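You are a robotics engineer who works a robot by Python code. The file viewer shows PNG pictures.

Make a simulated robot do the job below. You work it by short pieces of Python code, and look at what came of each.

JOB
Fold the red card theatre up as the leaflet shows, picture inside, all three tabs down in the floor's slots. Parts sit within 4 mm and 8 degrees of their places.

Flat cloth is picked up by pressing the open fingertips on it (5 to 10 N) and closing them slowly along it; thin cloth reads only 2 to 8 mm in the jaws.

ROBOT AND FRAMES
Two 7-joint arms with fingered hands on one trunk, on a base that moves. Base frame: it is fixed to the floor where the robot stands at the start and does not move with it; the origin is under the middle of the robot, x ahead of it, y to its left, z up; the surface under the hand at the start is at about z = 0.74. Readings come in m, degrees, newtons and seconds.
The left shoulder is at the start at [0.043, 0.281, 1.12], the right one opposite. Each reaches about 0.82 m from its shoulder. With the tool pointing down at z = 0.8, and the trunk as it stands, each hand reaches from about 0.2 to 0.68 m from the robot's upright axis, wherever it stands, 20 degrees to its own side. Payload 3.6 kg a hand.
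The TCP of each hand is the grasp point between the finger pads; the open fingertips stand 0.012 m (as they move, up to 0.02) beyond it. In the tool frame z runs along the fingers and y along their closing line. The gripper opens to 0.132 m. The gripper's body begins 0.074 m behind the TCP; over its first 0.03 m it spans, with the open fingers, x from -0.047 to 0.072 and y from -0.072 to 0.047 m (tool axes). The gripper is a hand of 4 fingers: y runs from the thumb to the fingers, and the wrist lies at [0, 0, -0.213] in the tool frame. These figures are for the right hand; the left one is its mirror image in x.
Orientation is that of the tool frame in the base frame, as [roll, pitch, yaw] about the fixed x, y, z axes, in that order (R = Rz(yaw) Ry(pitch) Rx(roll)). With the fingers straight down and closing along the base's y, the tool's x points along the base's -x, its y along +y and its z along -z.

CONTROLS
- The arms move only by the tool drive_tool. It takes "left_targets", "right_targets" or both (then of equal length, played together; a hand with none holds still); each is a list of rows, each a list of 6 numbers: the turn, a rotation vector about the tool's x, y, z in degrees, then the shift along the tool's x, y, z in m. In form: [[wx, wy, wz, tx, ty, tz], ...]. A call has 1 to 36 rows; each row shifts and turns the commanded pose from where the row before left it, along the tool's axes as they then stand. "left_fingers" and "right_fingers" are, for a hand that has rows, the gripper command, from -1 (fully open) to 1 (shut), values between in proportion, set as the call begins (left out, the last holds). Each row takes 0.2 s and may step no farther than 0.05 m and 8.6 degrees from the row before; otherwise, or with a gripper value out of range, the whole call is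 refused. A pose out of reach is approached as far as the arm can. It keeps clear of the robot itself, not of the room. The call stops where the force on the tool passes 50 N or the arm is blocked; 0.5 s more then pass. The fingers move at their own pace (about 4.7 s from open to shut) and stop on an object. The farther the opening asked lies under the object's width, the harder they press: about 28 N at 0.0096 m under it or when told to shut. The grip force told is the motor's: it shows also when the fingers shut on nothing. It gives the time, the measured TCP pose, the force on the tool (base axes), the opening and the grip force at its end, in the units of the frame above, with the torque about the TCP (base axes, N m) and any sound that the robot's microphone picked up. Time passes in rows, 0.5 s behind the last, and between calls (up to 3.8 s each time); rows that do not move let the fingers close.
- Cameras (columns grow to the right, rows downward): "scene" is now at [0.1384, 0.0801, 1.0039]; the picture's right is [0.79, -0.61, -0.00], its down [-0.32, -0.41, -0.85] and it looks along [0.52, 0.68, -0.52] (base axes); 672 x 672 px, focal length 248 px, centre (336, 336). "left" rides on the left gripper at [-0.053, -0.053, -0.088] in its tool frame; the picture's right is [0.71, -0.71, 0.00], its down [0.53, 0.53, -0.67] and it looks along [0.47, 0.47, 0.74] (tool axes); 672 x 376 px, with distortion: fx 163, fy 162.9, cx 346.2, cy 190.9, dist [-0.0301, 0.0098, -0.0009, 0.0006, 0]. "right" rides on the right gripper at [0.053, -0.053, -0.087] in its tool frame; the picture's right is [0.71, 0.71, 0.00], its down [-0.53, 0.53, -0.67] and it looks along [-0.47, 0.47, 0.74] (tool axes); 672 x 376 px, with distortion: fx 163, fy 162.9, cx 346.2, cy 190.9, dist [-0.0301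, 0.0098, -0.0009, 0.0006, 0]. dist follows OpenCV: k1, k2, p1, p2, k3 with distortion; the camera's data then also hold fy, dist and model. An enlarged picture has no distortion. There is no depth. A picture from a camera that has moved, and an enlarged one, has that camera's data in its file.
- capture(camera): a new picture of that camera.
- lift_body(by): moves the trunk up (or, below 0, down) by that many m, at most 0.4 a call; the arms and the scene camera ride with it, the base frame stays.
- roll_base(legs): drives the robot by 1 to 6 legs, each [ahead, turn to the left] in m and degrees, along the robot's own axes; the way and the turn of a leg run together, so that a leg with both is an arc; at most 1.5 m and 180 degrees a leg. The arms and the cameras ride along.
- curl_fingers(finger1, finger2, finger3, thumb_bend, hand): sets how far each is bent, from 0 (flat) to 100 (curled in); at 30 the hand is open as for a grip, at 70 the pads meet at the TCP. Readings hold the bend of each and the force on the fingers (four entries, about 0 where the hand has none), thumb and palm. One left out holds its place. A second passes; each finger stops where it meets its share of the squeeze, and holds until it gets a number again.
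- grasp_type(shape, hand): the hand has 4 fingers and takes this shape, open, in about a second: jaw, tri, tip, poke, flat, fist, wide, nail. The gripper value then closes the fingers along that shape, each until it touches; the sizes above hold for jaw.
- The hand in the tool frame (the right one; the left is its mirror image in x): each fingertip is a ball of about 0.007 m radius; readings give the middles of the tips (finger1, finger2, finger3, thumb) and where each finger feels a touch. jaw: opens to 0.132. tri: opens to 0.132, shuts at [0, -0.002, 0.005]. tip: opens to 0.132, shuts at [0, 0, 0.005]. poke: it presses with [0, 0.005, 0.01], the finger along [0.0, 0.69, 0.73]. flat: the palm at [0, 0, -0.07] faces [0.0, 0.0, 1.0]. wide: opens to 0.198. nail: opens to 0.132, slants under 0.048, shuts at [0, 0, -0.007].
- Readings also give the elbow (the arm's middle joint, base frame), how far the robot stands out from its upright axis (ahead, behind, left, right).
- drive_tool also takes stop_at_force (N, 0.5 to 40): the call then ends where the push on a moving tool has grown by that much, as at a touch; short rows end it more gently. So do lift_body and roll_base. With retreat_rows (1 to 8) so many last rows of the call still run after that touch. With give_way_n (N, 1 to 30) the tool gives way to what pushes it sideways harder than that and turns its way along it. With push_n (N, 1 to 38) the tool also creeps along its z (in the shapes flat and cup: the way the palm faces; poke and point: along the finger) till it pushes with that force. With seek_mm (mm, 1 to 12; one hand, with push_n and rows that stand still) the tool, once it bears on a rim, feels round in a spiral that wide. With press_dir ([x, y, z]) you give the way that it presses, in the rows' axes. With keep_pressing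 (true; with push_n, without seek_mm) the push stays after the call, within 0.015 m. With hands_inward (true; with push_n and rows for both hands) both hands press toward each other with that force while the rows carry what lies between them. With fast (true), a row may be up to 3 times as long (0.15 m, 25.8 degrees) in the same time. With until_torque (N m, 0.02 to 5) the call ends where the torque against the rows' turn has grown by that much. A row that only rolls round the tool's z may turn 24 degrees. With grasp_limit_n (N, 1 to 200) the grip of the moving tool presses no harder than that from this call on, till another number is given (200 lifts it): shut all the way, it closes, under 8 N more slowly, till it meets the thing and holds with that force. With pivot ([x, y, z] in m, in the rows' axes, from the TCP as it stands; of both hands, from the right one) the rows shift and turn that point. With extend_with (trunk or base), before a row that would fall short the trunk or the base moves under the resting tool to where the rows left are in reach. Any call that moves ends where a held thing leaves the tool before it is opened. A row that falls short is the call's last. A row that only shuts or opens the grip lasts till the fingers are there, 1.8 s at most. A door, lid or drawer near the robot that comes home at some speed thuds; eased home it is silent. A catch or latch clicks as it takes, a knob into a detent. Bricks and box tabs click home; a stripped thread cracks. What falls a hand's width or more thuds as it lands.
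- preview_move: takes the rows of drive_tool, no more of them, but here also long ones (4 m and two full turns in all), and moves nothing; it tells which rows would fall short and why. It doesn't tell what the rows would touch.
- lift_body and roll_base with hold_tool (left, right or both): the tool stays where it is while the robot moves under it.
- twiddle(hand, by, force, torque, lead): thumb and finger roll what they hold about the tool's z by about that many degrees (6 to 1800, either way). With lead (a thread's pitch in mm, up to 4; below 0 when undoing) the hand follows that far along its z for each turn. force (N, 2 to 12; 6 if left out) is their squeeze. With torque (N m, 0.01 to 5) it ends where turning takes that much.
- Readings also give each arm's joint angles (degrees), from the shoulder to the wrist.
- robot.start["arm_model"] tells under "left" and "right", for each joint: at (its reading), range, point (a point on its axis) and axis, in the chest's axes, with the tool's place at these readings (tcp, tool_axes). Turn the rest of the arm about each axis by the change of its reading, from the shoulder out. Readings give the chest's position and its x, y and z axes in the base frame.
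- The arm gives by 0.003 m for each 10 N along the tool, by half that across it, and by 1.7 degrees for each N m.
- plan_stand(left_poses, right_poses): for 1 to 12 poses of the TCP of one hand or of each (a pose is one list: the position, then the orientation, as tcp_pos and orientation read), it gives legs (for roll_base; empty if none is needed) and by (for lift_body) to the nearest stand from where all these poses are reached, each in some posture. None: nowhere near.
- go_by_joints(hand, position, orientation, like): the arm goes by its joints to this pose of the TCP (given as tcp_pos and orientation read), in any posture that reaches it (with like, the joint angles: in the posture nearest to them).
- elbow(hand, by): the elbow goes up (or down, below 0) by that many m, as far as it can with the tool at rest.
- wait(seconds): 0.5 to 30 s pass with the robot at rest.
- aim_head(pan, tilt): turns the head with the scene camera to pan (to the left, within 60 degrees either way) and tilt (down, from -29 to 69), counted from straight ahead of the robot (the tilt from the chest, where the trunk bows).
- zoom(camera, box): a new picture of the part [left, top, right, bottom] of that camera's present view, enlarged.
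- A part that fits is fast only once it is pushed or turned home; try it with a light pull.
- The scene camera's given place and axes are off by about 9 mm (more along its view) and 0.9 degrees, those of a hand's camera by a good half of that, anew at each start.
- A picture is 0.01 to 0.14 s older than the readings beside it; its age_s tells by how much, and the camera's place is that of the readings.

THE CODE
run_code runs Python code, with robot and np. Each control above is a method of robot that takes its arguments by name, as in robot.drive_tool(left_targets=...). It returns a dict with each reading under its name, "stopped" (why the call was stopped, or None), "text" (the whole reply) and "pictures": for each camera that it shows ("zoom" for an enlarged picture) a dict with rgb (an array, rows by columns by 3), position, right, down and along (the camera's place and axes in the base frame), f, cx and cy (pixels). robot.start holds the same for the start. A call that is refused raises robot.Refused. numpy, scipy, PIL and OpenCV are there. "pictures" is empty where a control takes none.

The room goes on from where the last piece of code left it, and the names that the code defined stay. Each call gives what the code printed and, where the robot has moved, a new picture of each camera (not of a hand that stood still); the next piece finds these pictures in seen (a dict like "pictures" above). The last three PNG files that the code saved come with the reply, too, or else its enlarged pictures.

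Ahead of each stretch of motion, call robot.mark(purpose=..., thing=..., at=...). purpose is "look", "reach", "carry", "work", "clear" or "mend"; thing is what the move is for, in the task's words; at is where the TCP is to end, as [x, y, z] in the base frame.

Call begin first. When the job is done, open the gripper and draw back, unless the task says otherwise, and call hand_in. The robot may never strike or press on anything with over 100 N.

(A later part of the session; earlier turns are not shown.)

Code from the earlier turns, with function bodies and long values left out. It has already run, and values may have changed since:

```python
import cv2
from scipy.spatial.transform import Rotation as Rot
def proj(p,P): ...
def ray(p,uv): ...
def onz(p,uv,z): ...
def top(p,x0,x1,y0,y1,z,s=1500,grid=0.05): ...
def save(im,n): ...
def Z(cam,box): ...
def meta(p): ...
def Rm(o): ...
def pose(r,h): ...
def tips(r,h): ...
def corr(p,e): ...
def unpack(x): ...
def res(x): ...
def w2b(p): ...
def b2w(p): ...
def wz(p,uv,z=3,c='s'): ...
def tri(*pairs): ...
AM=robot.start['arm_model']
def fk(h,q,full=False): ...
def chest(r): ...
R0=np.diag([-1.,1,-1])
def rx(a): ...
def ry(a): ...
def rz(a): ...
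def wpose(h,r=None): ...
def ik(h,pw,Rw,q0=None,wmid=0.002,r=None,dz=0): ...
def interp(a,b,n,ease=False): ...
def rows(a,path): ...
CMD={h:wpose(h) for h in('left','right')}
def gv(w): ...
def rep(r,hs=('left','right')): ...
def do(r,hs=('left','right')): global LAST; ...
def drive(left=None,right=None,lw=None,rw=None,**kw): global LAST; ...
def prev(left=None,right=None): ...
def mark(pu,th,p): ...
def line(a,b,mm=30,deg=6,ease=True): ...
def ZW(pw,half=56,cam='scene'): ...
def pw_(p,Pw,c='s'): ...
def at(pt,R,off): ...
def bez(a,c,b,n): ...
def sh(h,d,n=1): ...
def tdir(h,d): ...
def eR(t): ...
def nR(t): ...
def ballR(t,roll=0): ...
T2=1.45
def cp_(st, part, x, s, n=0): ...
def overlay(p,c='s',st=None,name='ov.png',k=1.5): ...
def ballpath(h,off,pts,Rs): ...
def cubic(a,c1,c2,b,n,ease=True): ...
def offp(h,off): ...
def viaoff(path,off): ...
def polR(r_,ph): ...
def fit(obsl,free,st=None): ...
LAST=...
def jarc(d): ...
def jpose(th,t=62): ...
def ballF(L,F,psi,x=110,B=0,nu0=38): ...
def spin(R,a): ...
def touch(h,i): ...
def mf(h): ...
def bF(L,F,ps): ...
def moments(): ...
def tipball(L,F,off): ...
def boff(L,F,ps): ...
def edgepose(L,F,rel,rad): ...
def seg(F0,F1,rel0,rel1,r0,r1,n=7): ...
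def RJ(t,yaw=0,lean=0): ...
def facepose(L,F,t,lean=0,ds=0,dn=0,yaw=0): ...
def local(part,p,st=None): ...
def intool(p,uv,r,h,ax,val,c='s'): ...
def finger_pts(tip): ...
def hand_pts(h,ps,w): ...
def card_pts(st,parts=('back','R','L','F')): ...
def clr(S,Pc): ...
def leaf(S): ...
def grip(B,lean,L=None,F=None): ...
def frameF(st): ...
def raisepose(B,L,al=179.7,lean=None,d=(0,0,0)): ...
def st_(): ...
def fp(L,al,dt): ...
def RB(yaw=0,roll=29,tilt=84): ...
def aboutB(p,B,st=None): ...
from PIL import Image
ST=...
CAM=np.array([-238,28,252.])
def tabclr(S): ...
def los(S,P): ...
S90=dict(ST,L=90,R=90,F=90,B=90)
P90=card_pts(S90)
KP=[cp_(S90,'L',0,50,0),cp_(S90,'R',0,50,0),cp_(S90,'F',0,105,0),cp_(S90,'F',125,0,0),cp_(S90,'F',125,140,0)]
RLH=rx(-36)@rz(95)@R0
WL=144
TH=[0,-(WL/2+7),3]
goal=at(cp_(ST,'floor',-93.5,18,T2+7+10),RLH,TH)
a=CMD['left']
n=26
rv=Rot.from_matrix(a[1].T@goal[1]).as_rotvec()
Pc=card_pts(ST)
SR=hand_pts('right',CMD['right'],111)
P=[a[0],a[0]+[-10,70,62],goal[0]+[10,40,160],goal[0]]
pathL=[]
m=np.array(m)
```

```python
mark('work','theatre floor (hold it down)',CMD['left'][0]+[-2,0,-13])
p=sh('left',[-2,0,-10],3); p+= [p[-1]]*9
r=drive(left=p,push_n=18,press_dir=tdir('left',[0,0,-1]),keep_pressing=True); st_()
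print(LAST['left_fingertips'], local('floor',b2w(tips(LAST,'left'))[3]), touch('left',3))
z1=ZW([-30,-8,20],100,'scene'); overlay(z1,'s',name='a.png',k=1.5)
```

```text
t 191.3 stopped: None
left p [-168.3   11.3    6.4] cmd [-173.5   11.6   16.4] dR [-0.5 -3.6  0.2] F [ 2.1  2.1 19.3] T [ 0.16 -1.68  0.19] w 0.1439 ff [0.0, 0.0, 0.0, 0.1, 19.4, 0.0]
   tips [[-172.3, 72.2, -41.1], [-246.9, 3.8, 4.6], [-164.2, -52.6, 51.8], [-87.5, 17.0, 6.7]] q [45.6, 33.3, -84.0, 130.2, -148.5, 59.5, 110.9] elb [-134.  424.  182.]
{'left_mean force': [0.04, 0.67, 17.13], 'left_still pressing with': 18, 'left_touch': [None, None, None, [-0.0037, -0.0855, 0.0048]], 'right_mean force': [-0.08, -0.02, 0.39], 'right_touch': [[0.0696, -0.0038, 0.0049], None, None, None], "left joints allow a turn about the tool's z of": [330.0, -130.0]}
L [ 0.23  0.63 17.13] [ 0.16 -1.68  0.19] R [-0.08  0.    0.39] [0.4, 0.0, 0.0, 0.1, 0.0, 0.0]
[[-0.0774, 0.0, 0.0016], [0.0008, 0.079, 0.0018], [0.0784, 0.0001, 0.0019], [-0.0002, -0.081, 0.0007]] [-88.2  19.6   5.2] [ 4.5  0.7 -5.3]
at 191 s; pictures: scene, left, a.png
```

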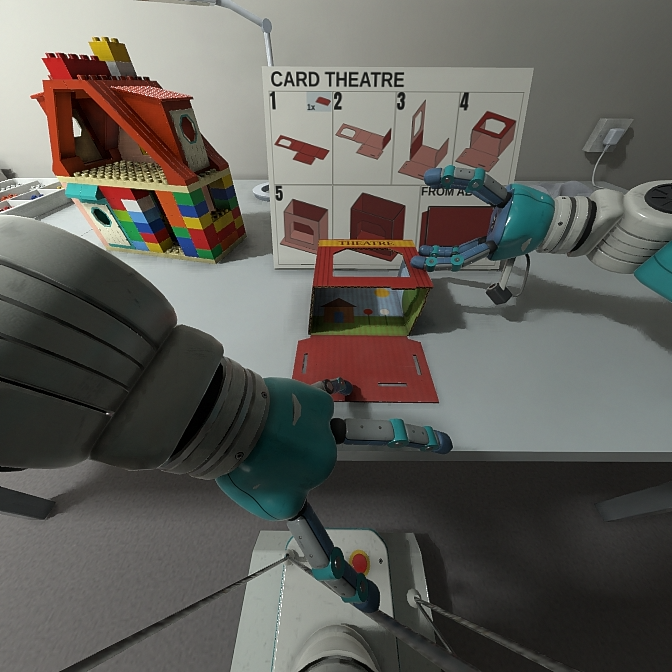

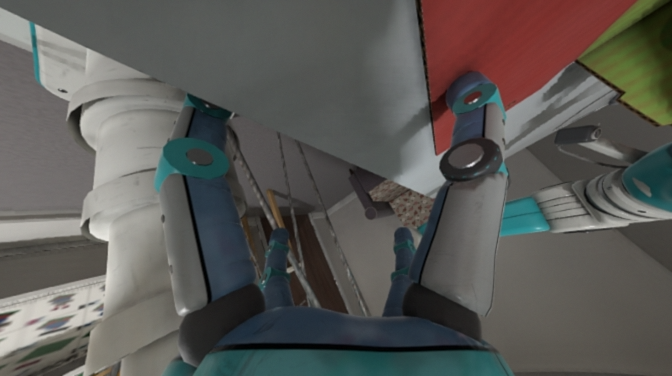

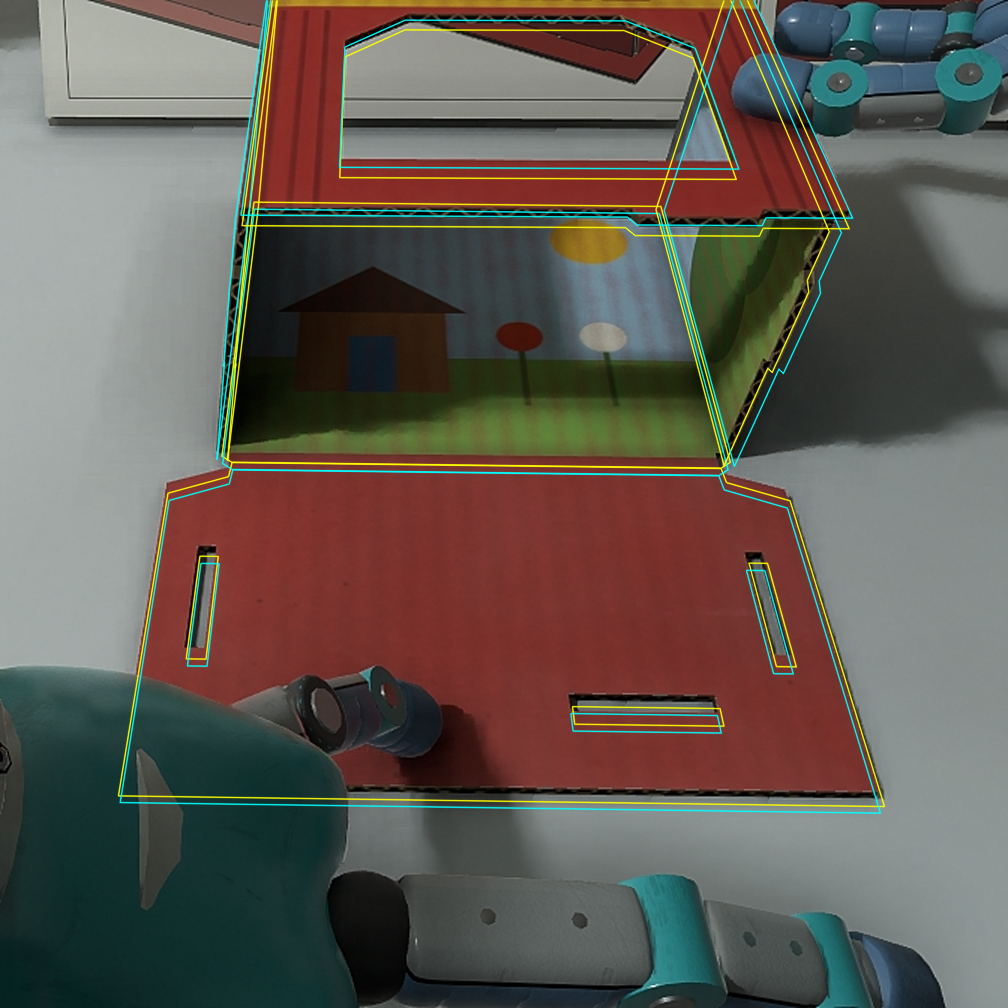

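```python
z1=ZW([-30,-8,20],90,'scene'); save(cv2.resize(z1['rgb'],None,fx=1.5,fy=1.5,interpolation=cv2.INTER_CUBIC),'a.png')
z2=ZW([10,-75,80],30,'scene'); save(z2['rgb'],'b.png')
z3=ZW([90,-80,75],30,'scene'); save(z3['rgb'],'c.png')
print(z1['position'],z2['position'])
```

```text
[0.207  0.4452 0.978 ] [0.207  0.4452 0.978 ]
at 191 s; pictures: a.png, b.png, c.png
```

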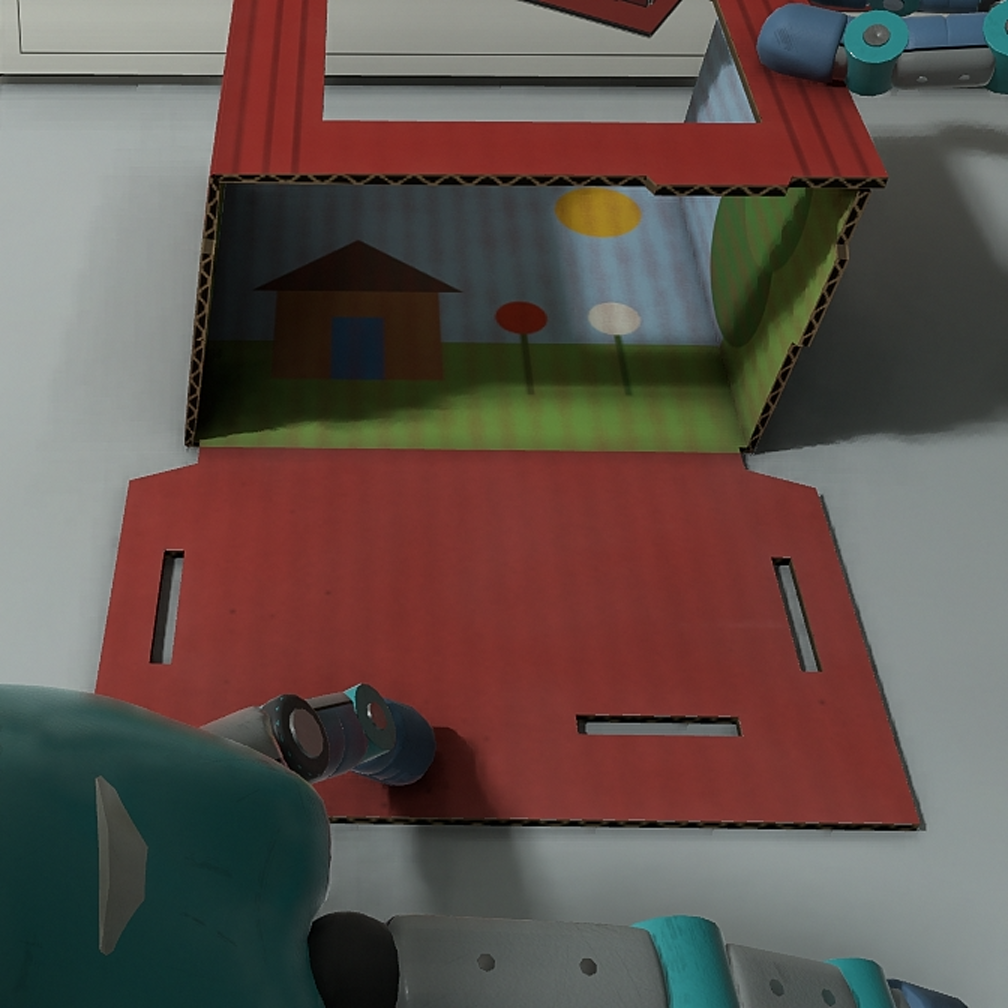

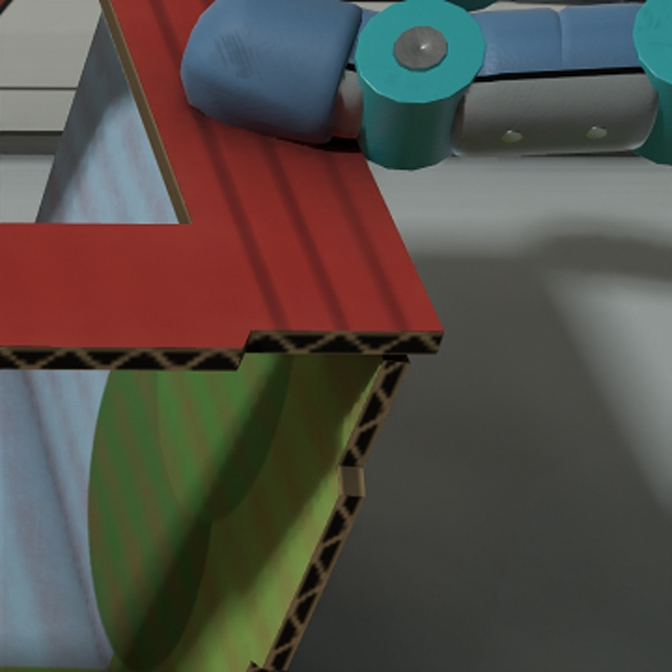

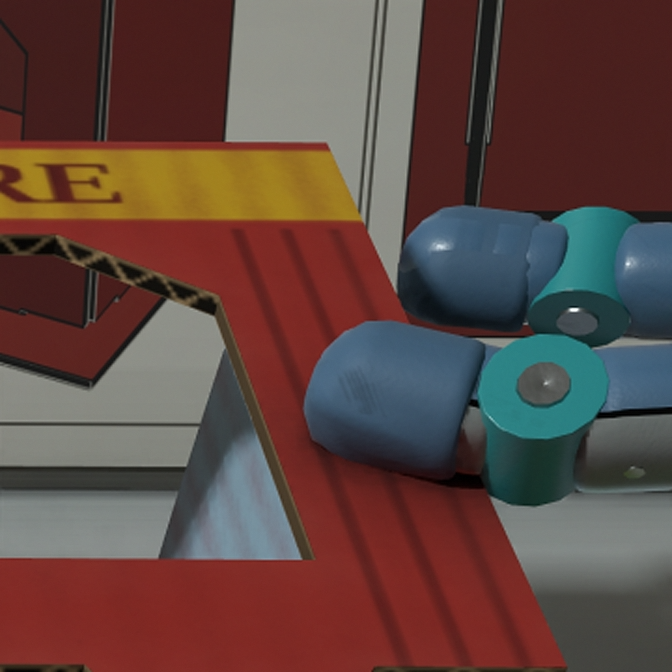

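```python
k=lambda u,v:((u+.5)/1.5-.5,(v+.5)/1.5-.5)
obs=[('s',z2,[(('F',2.3,140.3,-T2),(443,331)),(('F',2.3,140.3,T2),(440,353)),(('R',2.3,78.3,-T2),(409,361)),(('R',2.3,78.3,T2),(383,359)),(('F',22.5,118.3,-T2),(190,224)),(('F',2.3,120.5,-T2),(248,331))]),
('s',z3,[(('F',125.2,140.3,-T2),(328,143)),(('F',22.5,118.3,-T2),(314,560))]),
('s',z1,[(('F',22.5,22.2,-T2),k(323,120)),(('F',2.3,0,-T2),k(213,175)),(('floor',-11.8,83.2,T2),k(129,481)),(('floor',-11.8,-83.2,T2),k(817,488)),(('floor',-33.6,72.4,T2),k(164,550)),(('floor',-33.6,-72.5,T2),k(791,557)),(('floor',-65.4,72.4,T2),k(150,663)),(('floor',-65.4,-72.5,T2),k(823,671)),(('floor',-101.7,-83.2,T2),k(921,823)),(('floor',-82,-52.2,T2),k(743,737)),(('floor',-82,-18.2,T2),k(578,734))])]
ST=fit(obs,['x','y','yaw','R','L','F'],ST)
print(local('F',b2w(tips(LAST,'right'))[0]), local('floor',b2w(tips(LAST,'left'))[3]), wpose('right')[0], CMD['right'][0])
S90=dict(ST,L=90,R=90,F=90,B=90); overlay(z1,'s',S90,name='a.png')
```

```text
{'x': 3.9, 'y': -2.98, 'yaw': -0.44, 'R': 84.42, 'L': 98.0, 'F': 81.63, 'B': 0, 'z': 0, 'roll': 0, 'pitch': 0} res [-0.4 -0.2 -5.1  1.1  0.4  0.9 -0.5  0.4  1.7 -0.5  3.5 -1.1 -0.9  0.1  0.9 -0.5 -0.3  0.9  0.8 -0.9  0.7  0.2 -0.5  0.9  0.8  0.2  0.1  0.6  0.2 -0.2 -0.2
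  0.1 -1.   0.5 -0.1 -0.7  0.3 -0.1]
[ 46.7 128.3  -7.3] [-91.6  19.2   5.2] [100.9063 -94.2798 118.937 ] [101.063  -94.6199 118.9185]
at 191 s; pictures: a.png
```

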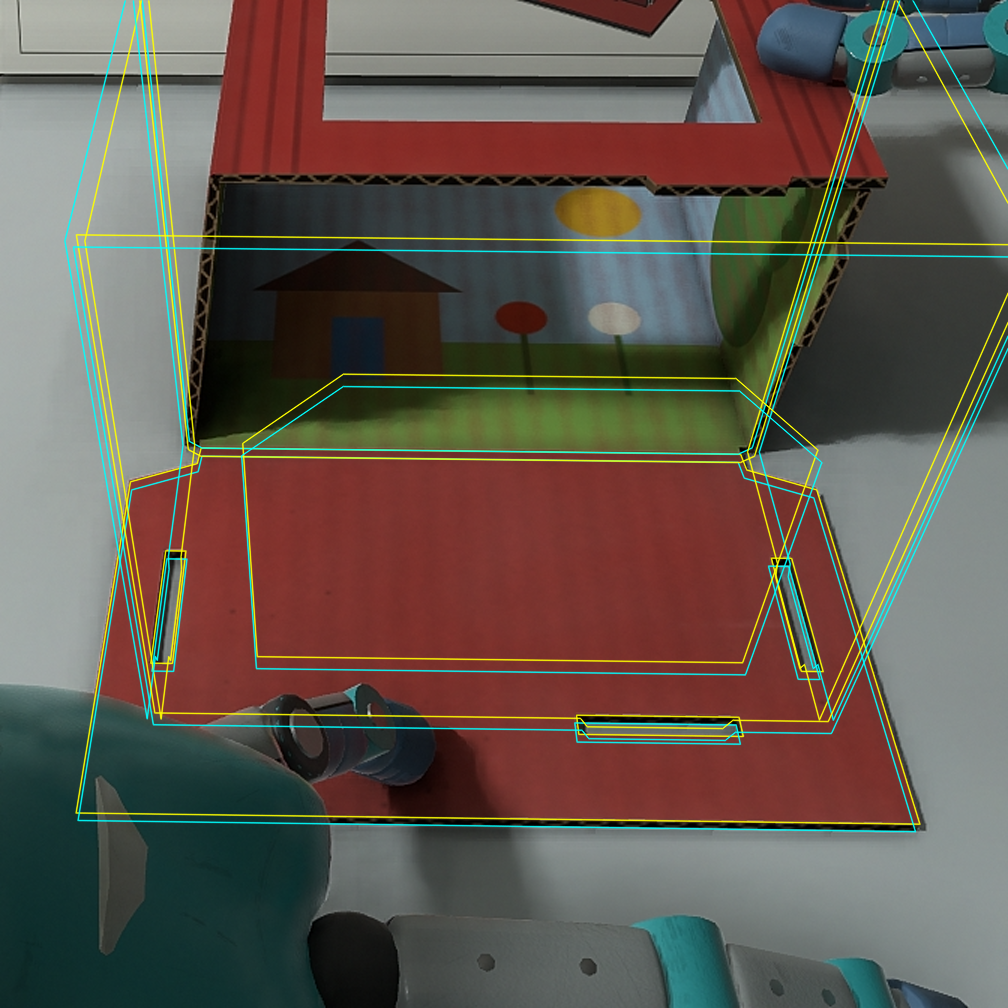

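```python
def circ(p,S,name,k=1.5,st=None):
    overlay(p,'s',st,name=name,k=k); im=np.array(Image.open(name).convert('RGB'))
    for s in S:
        uv=(pw_(p,s[:3],'s')+.5)*k-.5; u2=(pw_(p,s[:3]+[0,s[3],0],'s')+.5)*k-.5
        cv2.circle(im,tuple((uv*16).astype(int)),int(np.linalg.norm(u2-uv)*16),(0,255,0),1,cv2.LINE_AA,4)
    save(im,name)
FA=np.array([63.1,0,5]); FB=np.array([0,-63.1,5])
pA=offp('right',FA)[0]; pB=offp('right',FB)[0]
circ(z3,[np.r_[pA,7],np.r_[pB,7]],'a.png')
print(pA,local('F',pA))
g=at(pA+[6,0,0],RB(2,25,84),FA)
pathR=[at(p,R,FA) for p,R in interp((pA,CMD['right'][1]),(pA+[6,0,0],g[1]),10,True)]
for ps in pathR:
    S=hand_pts('right',ps,112); print(local('R',ps[0]+ps[1]@FB),tabclr(S).min().round(0), S[-3:,:3].round(0).tolist())
prev(right=pathR)
```

```text
[ 50.2452 -72.9708  88.0077] [ 46.9 128.5  -6.4]
[127.6  64.3 -23.2] 25.0 [[32.0, -294.0, 138.0], [47.0, -182.0, 49.0], [44.0, -205.0, 69.0]]
[129.   63.5 -20.6] 25.0 [[40.0, -294.0, 138.0], [51.0, -182.0, 49.0], [49.0, -206.0, 69.0]]
[130.4  62.6 -17.4] 25.0 [[50.0, -294.0, 138.0], [56.0, -182.0, 49.0], [55.0, -206.0, 69.0]]
[131.9  61.5 -13.8] 25.0 [[61.0, -294.0, 138.0], [61.0, -182.0, 49.0], [61.0, -205.0, 69.0]]
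[133.3  60.4  -9.9] 25.0 [[73.0, -293.0, 138.0], [66.0, -181.0, 49.0], [68.0, -205.0, 69.0]]
[134.4  59.3  -6.1] 25.0 [[85.0, -292.0, 138.0], [72.0, -180.0, 49.0], [75.0, -204.0, 69.0]]
[135.4  58.3  -2.4] 25.0 [[96.0, -291.0, 138.0], [77.0, -179.0, 49.0], [81.0, -203.0, 69.0]]
[136.1  57.3   0.9] 25.0 [[105.0, -289.0, 138.0], [82.0, -179.0, 49.0], [87.0, -202.0, 68.0]]
[136.5  56.5   3.6] 24.0 [[113.0, -287.0, 138.0], [85.0, -178.0, 48.0], [92.0, -201.0, 68.0]]
[136.8  55.9   5.6] 24.0 [[119.0, -285.0, 137.0], [88.0, -177.0, 48.0], [95.0, -200.0, 68.0]]
every row is in reach
right 
at 191 s; pictures: scene, a.png
```

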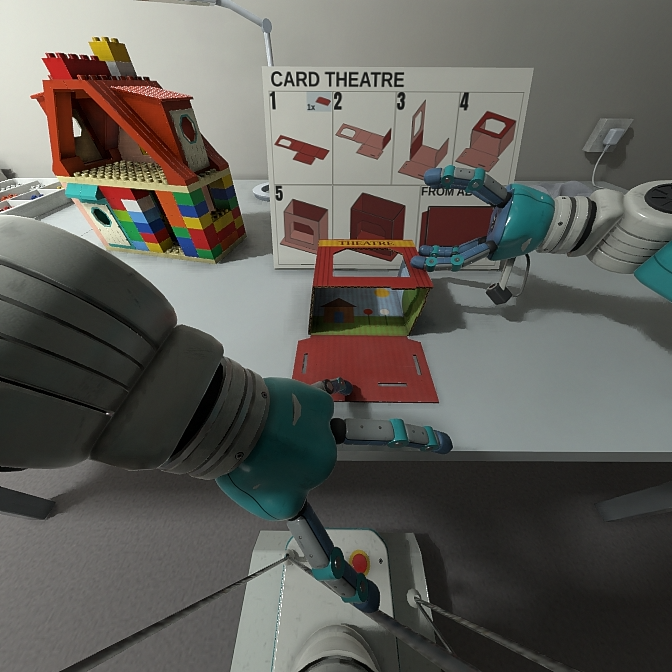

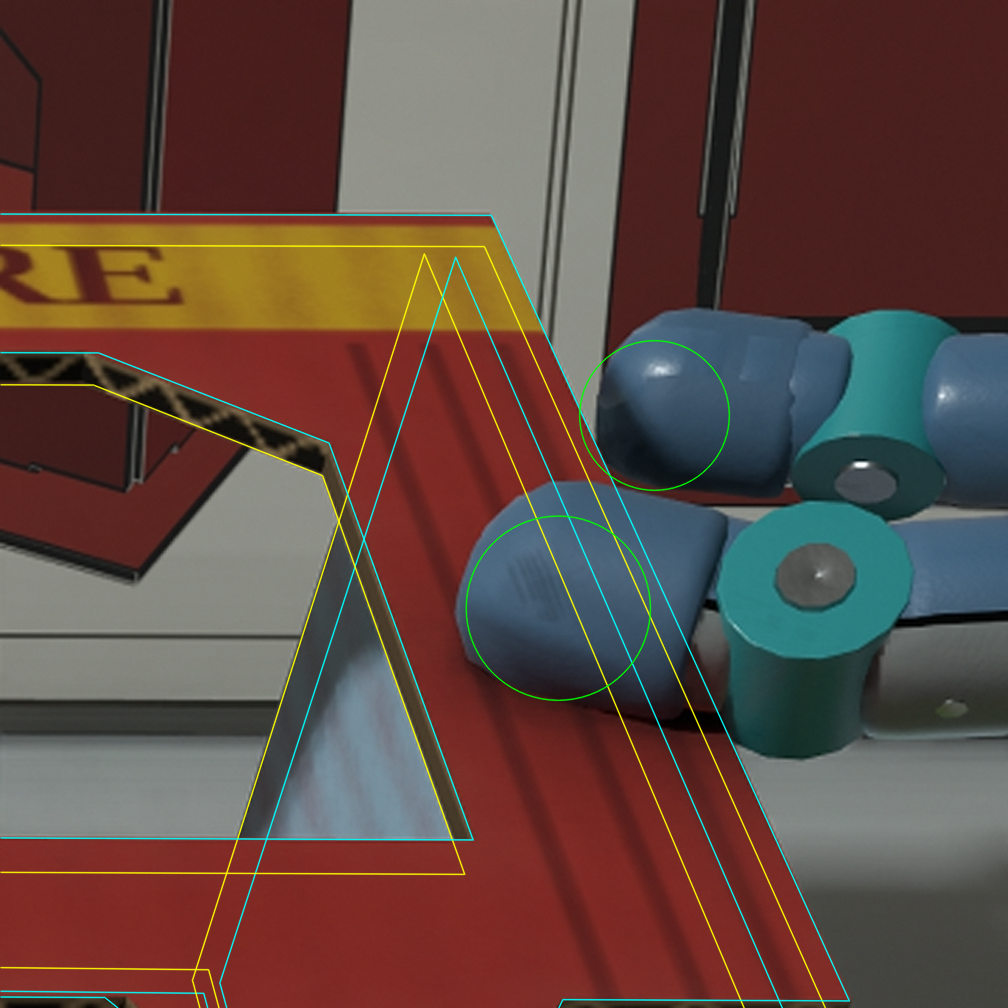

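```python
mark('reach','theatre box (thumb behind its top edge)',pathR[-1][0])
r=drive(right=pathR); st_()
T=b2w(tips(LAST,'right')); print(local('F',T[0]),local('R',T[3]),touch('right',0))
z2=ZW([10,-75,80],30,'scene'); overlay(z2,name='a.png')
z3=ZW([90,-80,75],30,'scene'); circ(z3,[np.r_[offp('right',f)[0],7] for f in(FA,FB)],'b.png')
z4=ZW([120,-80,62],110,'right'); save(z4['rgb'],'c.png')
```

```text
t 193.6 stopped: None
right p [113.9 -73.8 115.3] cmd [113.5 -73.6 115.1] dR [-0.2 -0.1 -0.4] F [-0.3 -0.1  0.8] T [0.   0.05 0.02] w 0.1126 ff [0.5, 0.0, 0.1, 0.1, 0.1, 0.0]
   tips [[56.8, -73.0, 89.0], [86.6, -63.0, 171.4], [171.1, -64.9, 141.4], [141.2, -74.6, 57.2]] q [35.0, 26.8, -22.5, 70.6, -61.2, 71.7, 69.7] elb [-162. -369.  149.]
{'left_still pressing with': 18, 'left_touch': [None, None, None, [-0.0032, -0.0856, 0.0053]], 'right_touch': [[0.0659, -0.006, 0.0054], None, None, None], "right joints allow a turn about the tool's z of": [160.0, -240.0]}
L [ 5.94  1.81 18.5 ] [ 0.11 -1.64  0.15] R [-0.34 -0.11  0.8 ] [0.5, 0.0, 0.1, 0.1, 0.1, 0.0]
[ 53.4 128.5  -7.3] [137.9  55.5   4.9] [-0.1 -0.2 -7.4]
at 194 s; pictures: scene, right, a.png, b.png, c.png
```

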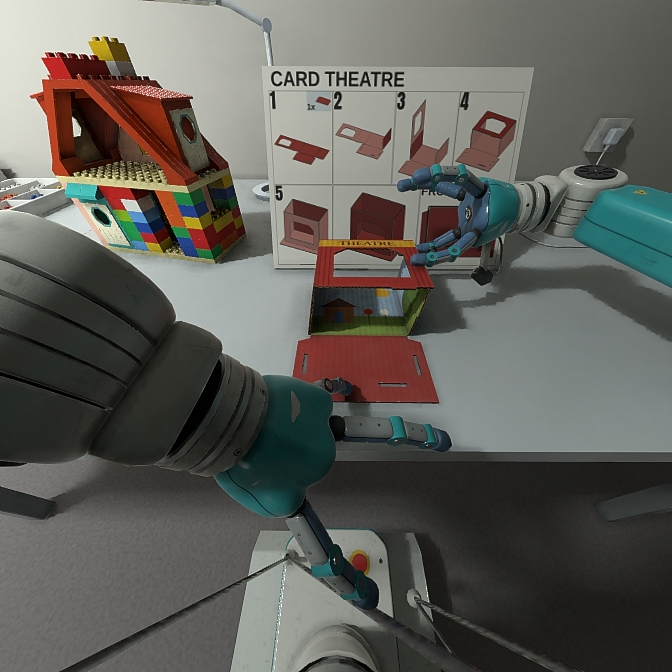

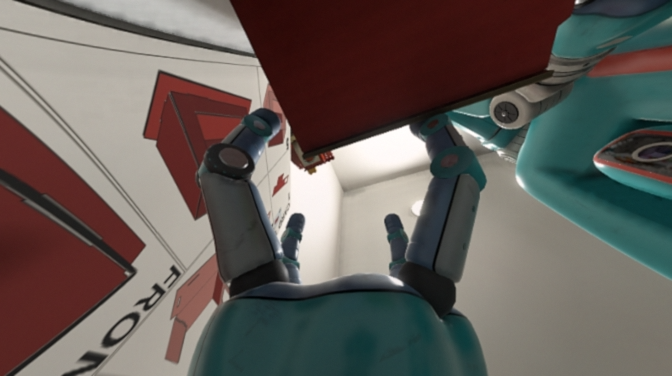

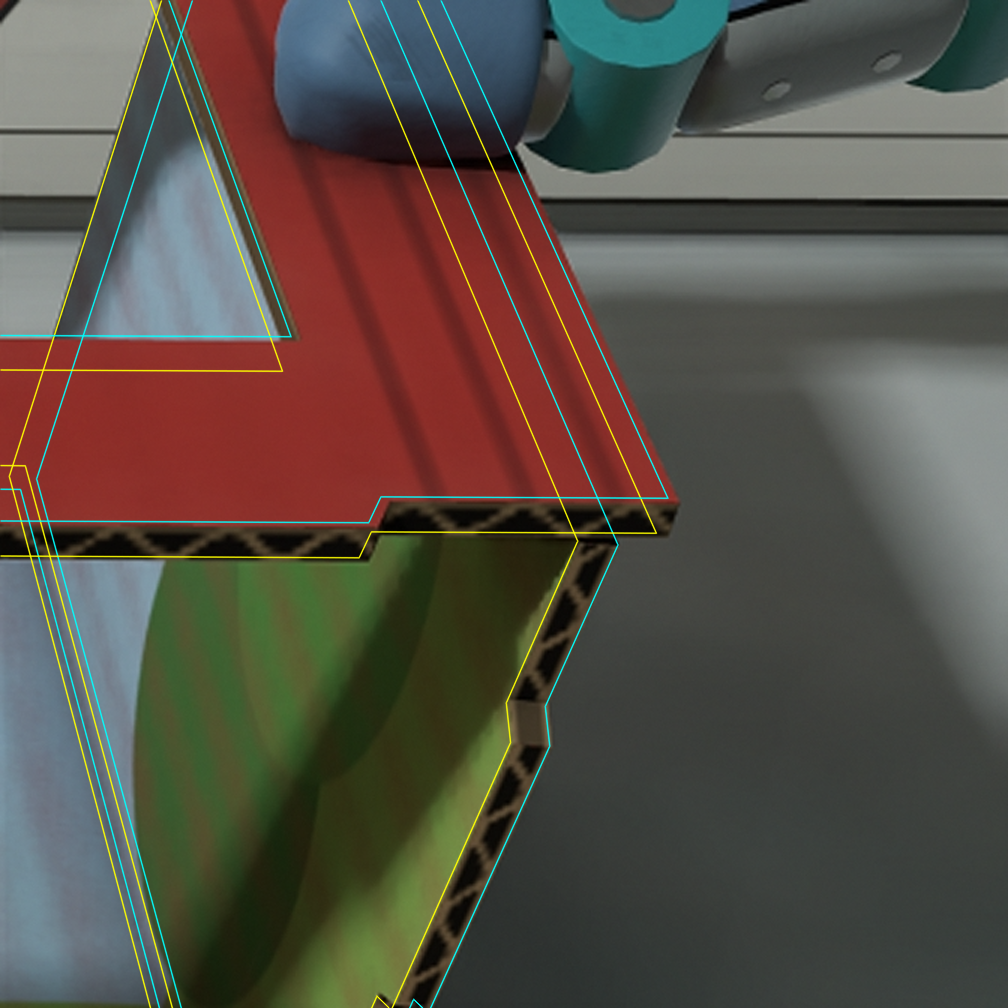

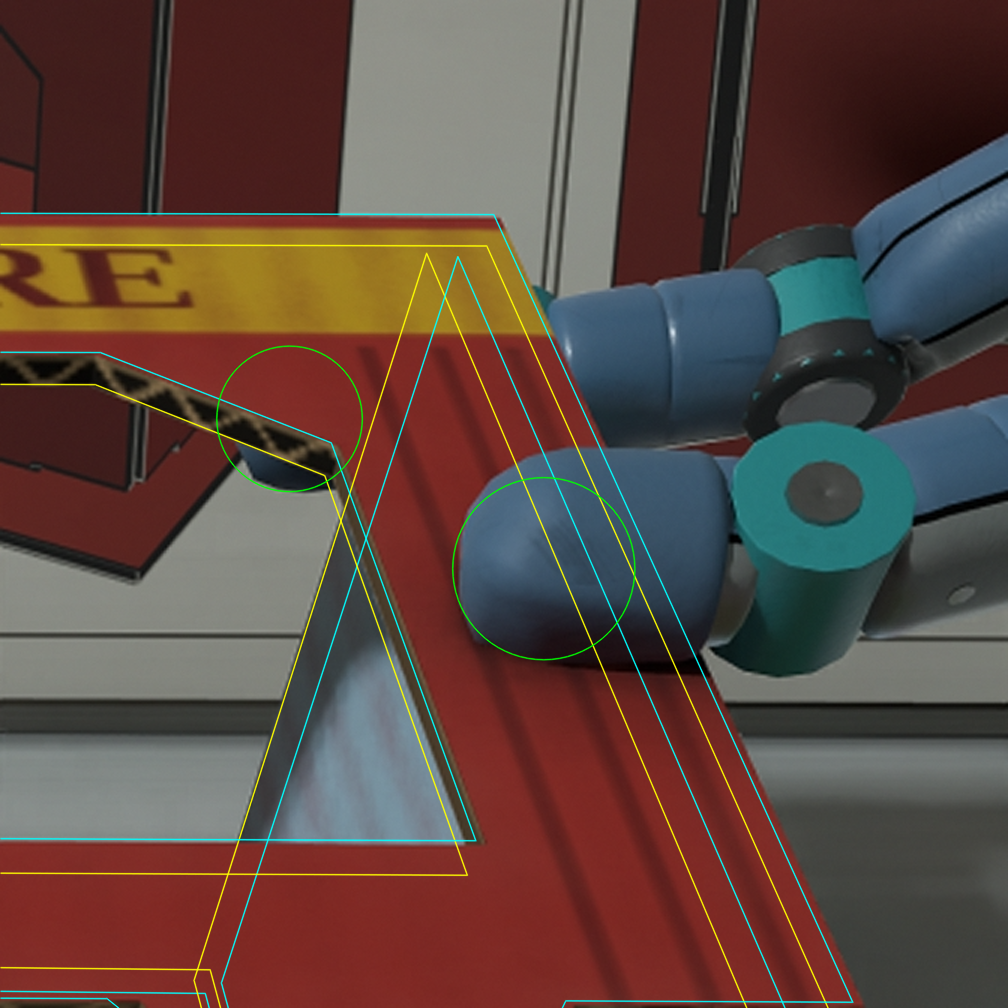

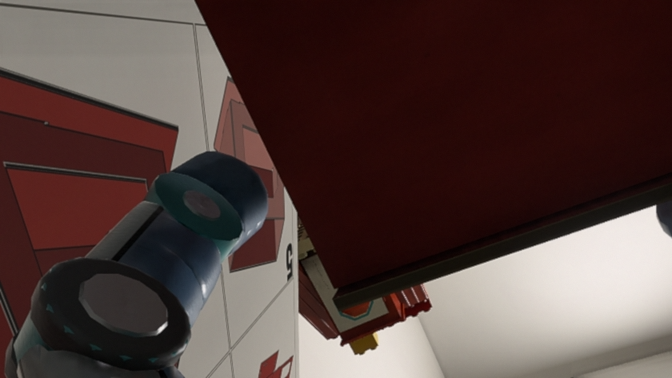

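```python
def mvA(d,R,n,off=FA):
    p=offp('right',off)[0]
    return [at(q,Q,off) for q,Q in interp((p,CMD['right'][1]),(p+np.array(d,float),R),n)]
def look():
    global z2,z4
    T=b2w(tips(LAST,'right')); print('A',local('F',T[0]),'B',local('R',T[3]),touch('right',0),touch('right',3))
    z2=ZW(cp_(ST,'F',8,132,0),30,'scene'); overlay(z2,name='a.png'); save(z2['rgb'],'b.png')
    z4=Z('right',[170,60,390,183]); save(z4['rgb'],'c.png')
p=mvA([-3.6,5.5,0.3],RB(-1,25,84),5)
mark('work','theatre box (square the walls)',p[-1][0])
r=drive(right=p); st_(); look()
```

```text
t 195.0 stopped: None
right p [110.9 -70.6 115.9] cmd [109.8 -71.1 115.4] dR [-0.1  0.3  0.2] F [ 1.6 -0.3  0.4] T [-0.    0.06  0.05] w 0.1126 ff [0.4, 0.1, 0.0, 0.0, 0.0, 0.0]
   tips [[53.8, -67.4, 89.9], [84.4, -58.9, 172.2], [168.6, -64.1, 141.7], [137.9, -72.5, 57.6]] q [32.8, 27.2, -22.5, 74.7, -62.3, 68.0, 72.0] elb [-169. -373.  142.]
{'left_still pressing with': 18, 'left_touch': [None, None, None, [-0.0044, -0.0856, 0.0063]], "right joints allow a turn about the tool's z of": [170.0, -240.0]}
L [ 5.68  1.99 18.4 ] [ 0.12 -1.61  0.14] R [ 1.59 -0.26  0.4 ] [0.4, 0.1, 0.0, 0.0, 0.0, 0.0]
A [ 50.4 123.   -8.3] B [134.5  55.8   7. ] None None
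at 195 s; pictures: scene, right, a.png, b.png, c.png
```

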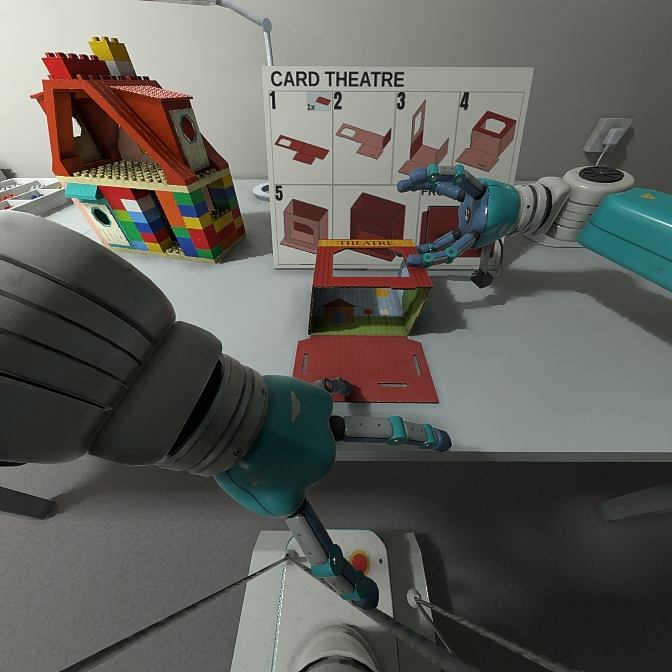

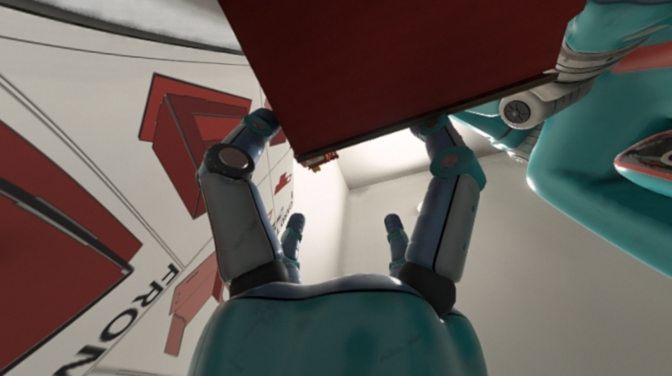

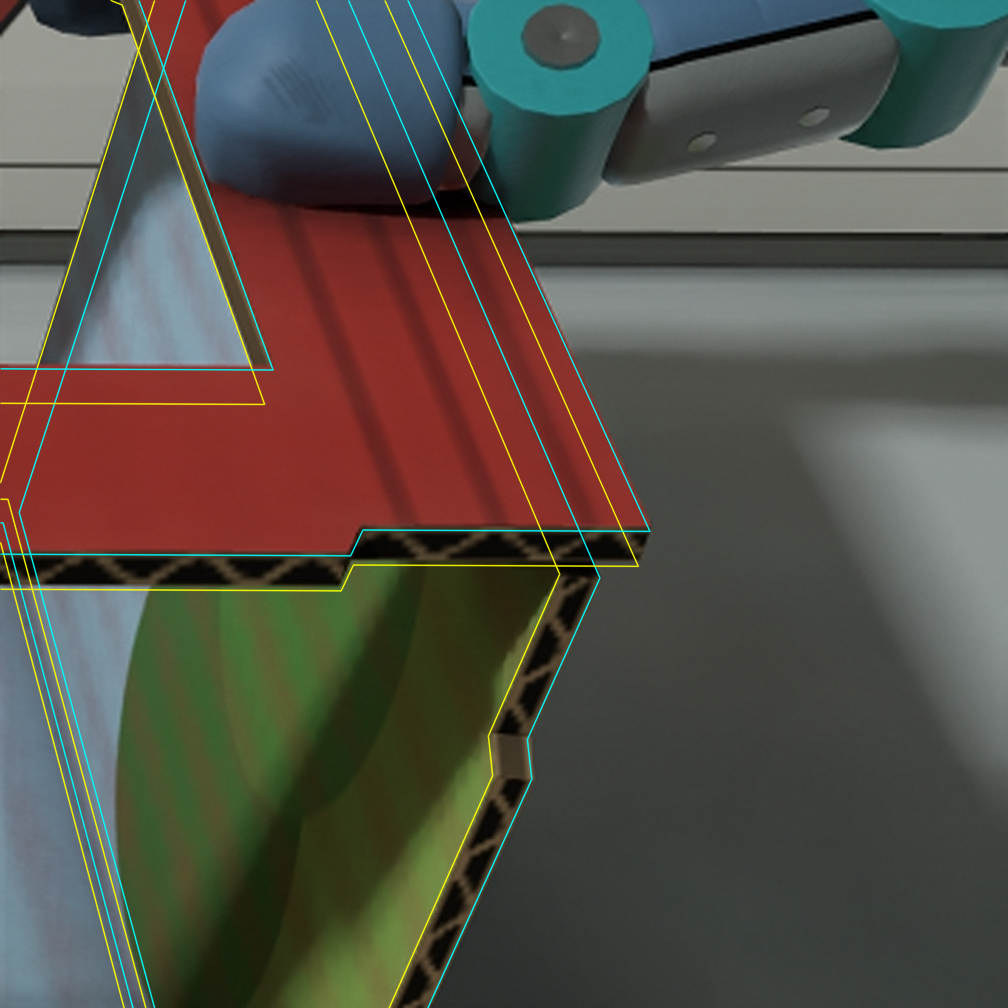

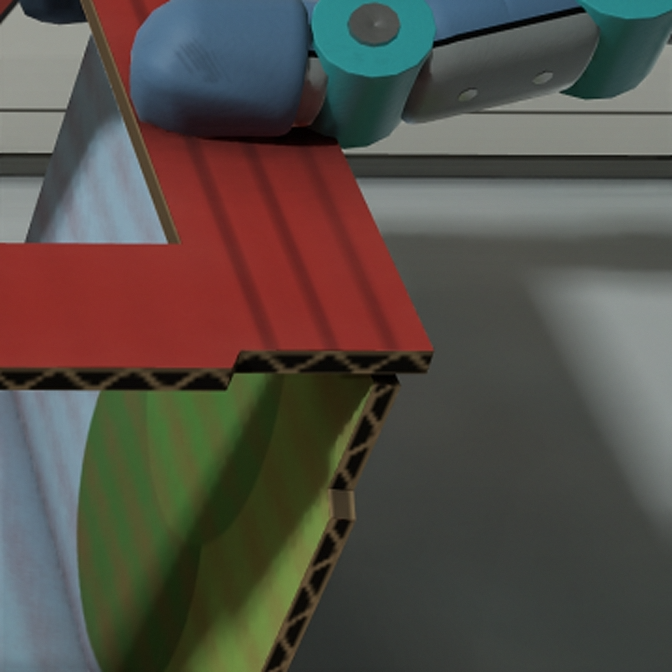

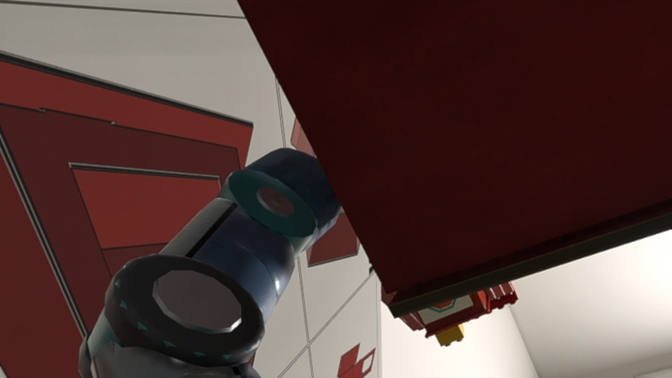

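```python
p=sh('right',[-3.2,0,-1.2],3); G0=p[-1]
p+=[aboutB(G0,b) for b in(0.7,2,3.5,5,6)]
mark('work','theatre box (raise it about the floor crease)',p[-1][0])
r=drive(right=p); st_(); ST['B']=6; look()
```

```text
t 197.1 stopped: None
right p [ 94.8 -70.3 126.2] cmd [ 94.2 -71.  124.3] dR [-0.3  0.  -0.3] F [ 1.   0.7 -0.4] T [ 0.    0.01 -0.01] w 0.1132 ff [0.4, 0.0, 0.1, 0.0, 1.0, 0.0]
   tips [[40.8, -66.7, 94.1], [62.4, -58.0, 179.2], [149.4, -64.2, 158.0], [127.9, -72.7, 71.2]] q [29.3, 27.8, -20.7, 82.3, -65.2, 65.9, 70.6] elb [-184. -378.  133.]
{'left_still pressing with': 18, 'left_touch': [None, None, None, [-0.0036, -0.0853, 0.0068]], 'right_touch': [[0.0694, -0.0073, -0.0122], None, None, [0.0056, -0.061, -0.0003]], "right joints allow a turn about the tool's z of": [180.0, -240.0]}
L [ 5.42  1.44 18.8 ] [ 0.1  -1.58  0.1 ] R [ 1.05  0.74 -0.4 ] [0.4, 0.0, 0.1, 0.0, 1.0, 0.0]
A [ 46.9 122.4  -8.1] B [131.1  56.    6.7] [ -2.4 -17.9  -8.3] [-6.8 -4.9  0.2]
at 197 s; pictures: scene, right, a.png, b.png, c.png
```

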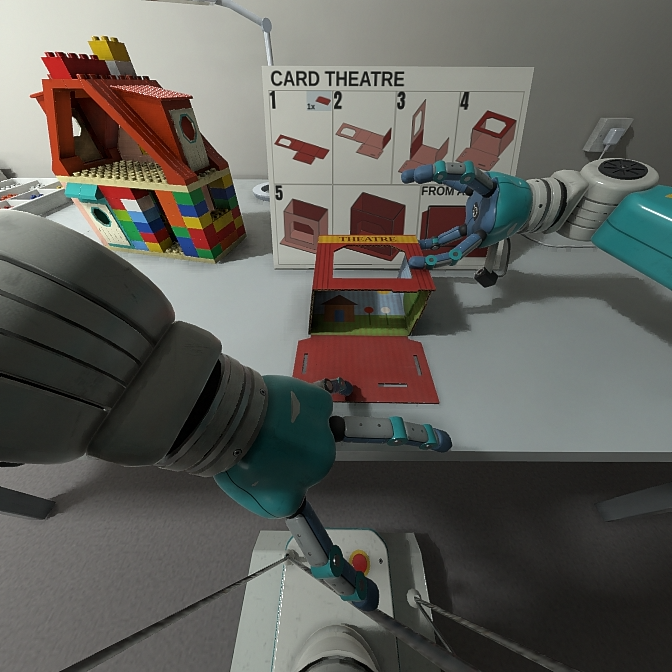

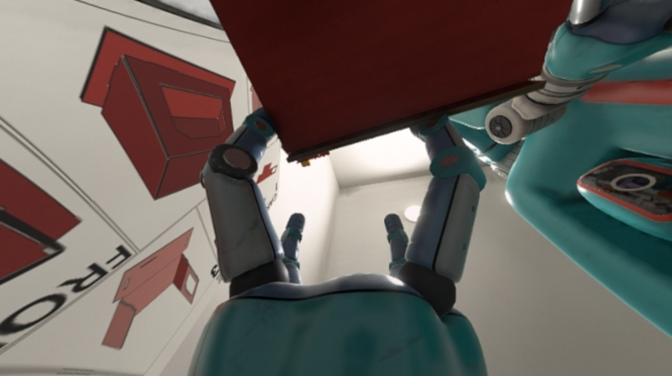

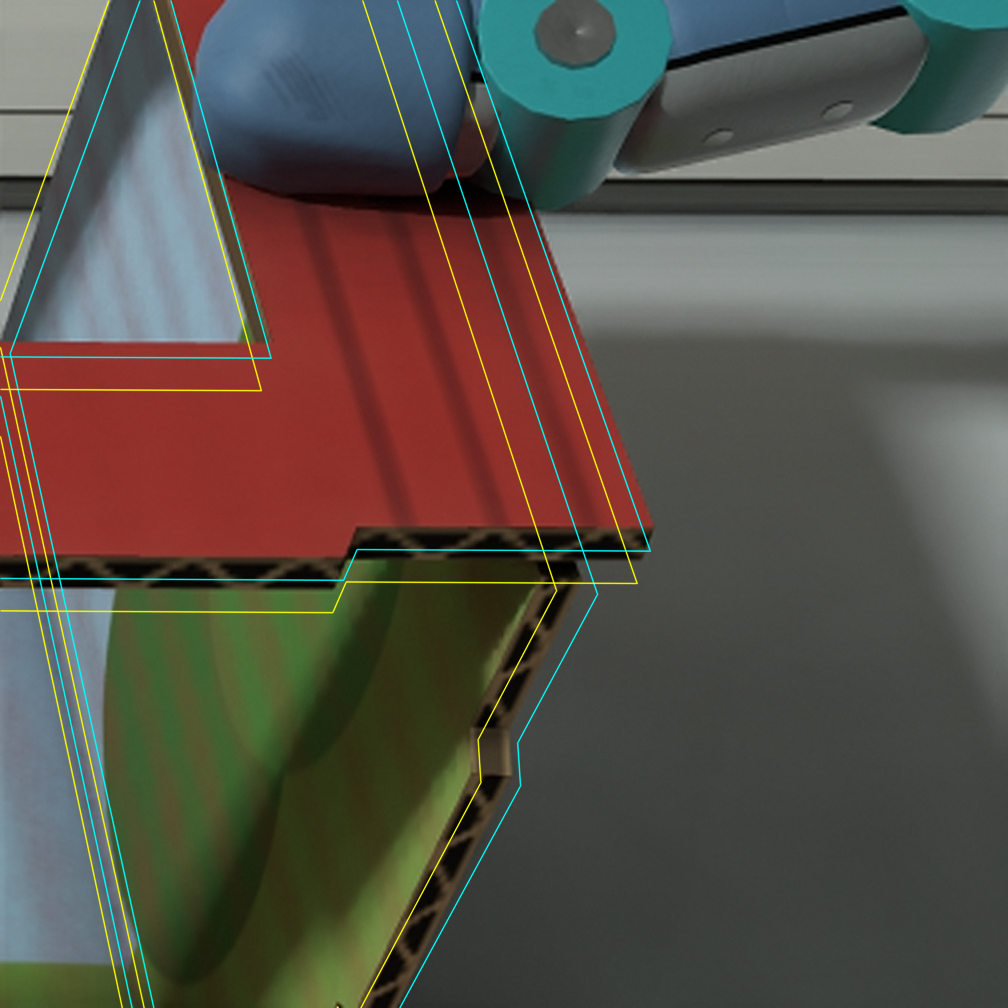

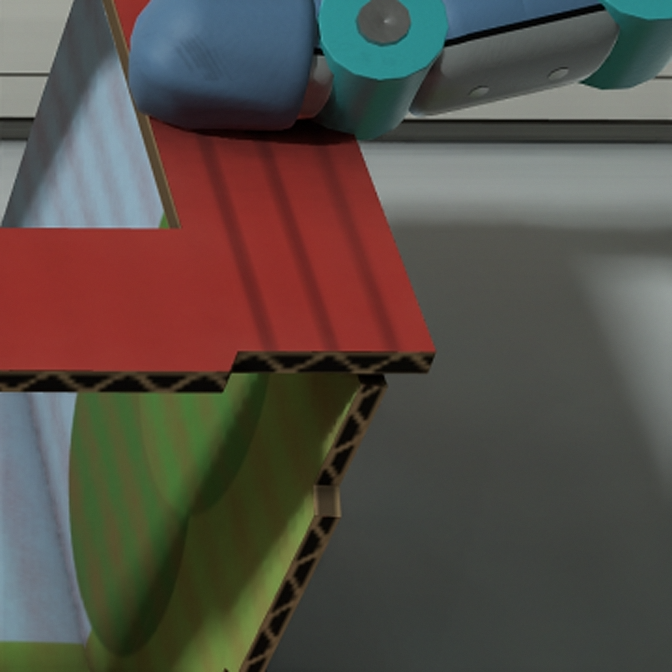

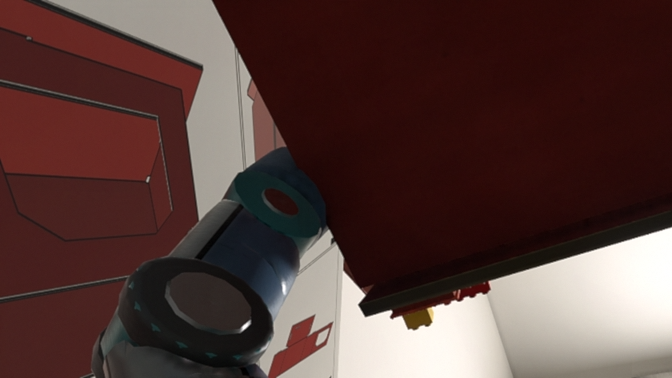

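```python
z3=ZW(cp_(ST,'F',110,135,0),30,'scene'); save(z3['rgb'],'a.png')
z1=ZW([-30,-8,20],90,'scene'); overlay(z1,name='b.png')
print(pw_(z3,cp_(ST,'F',125.2,140.3,-T2),'s'))
```

```text
[353.9402 266.0246]
at 197 s; pictures: a.png, b.png
```

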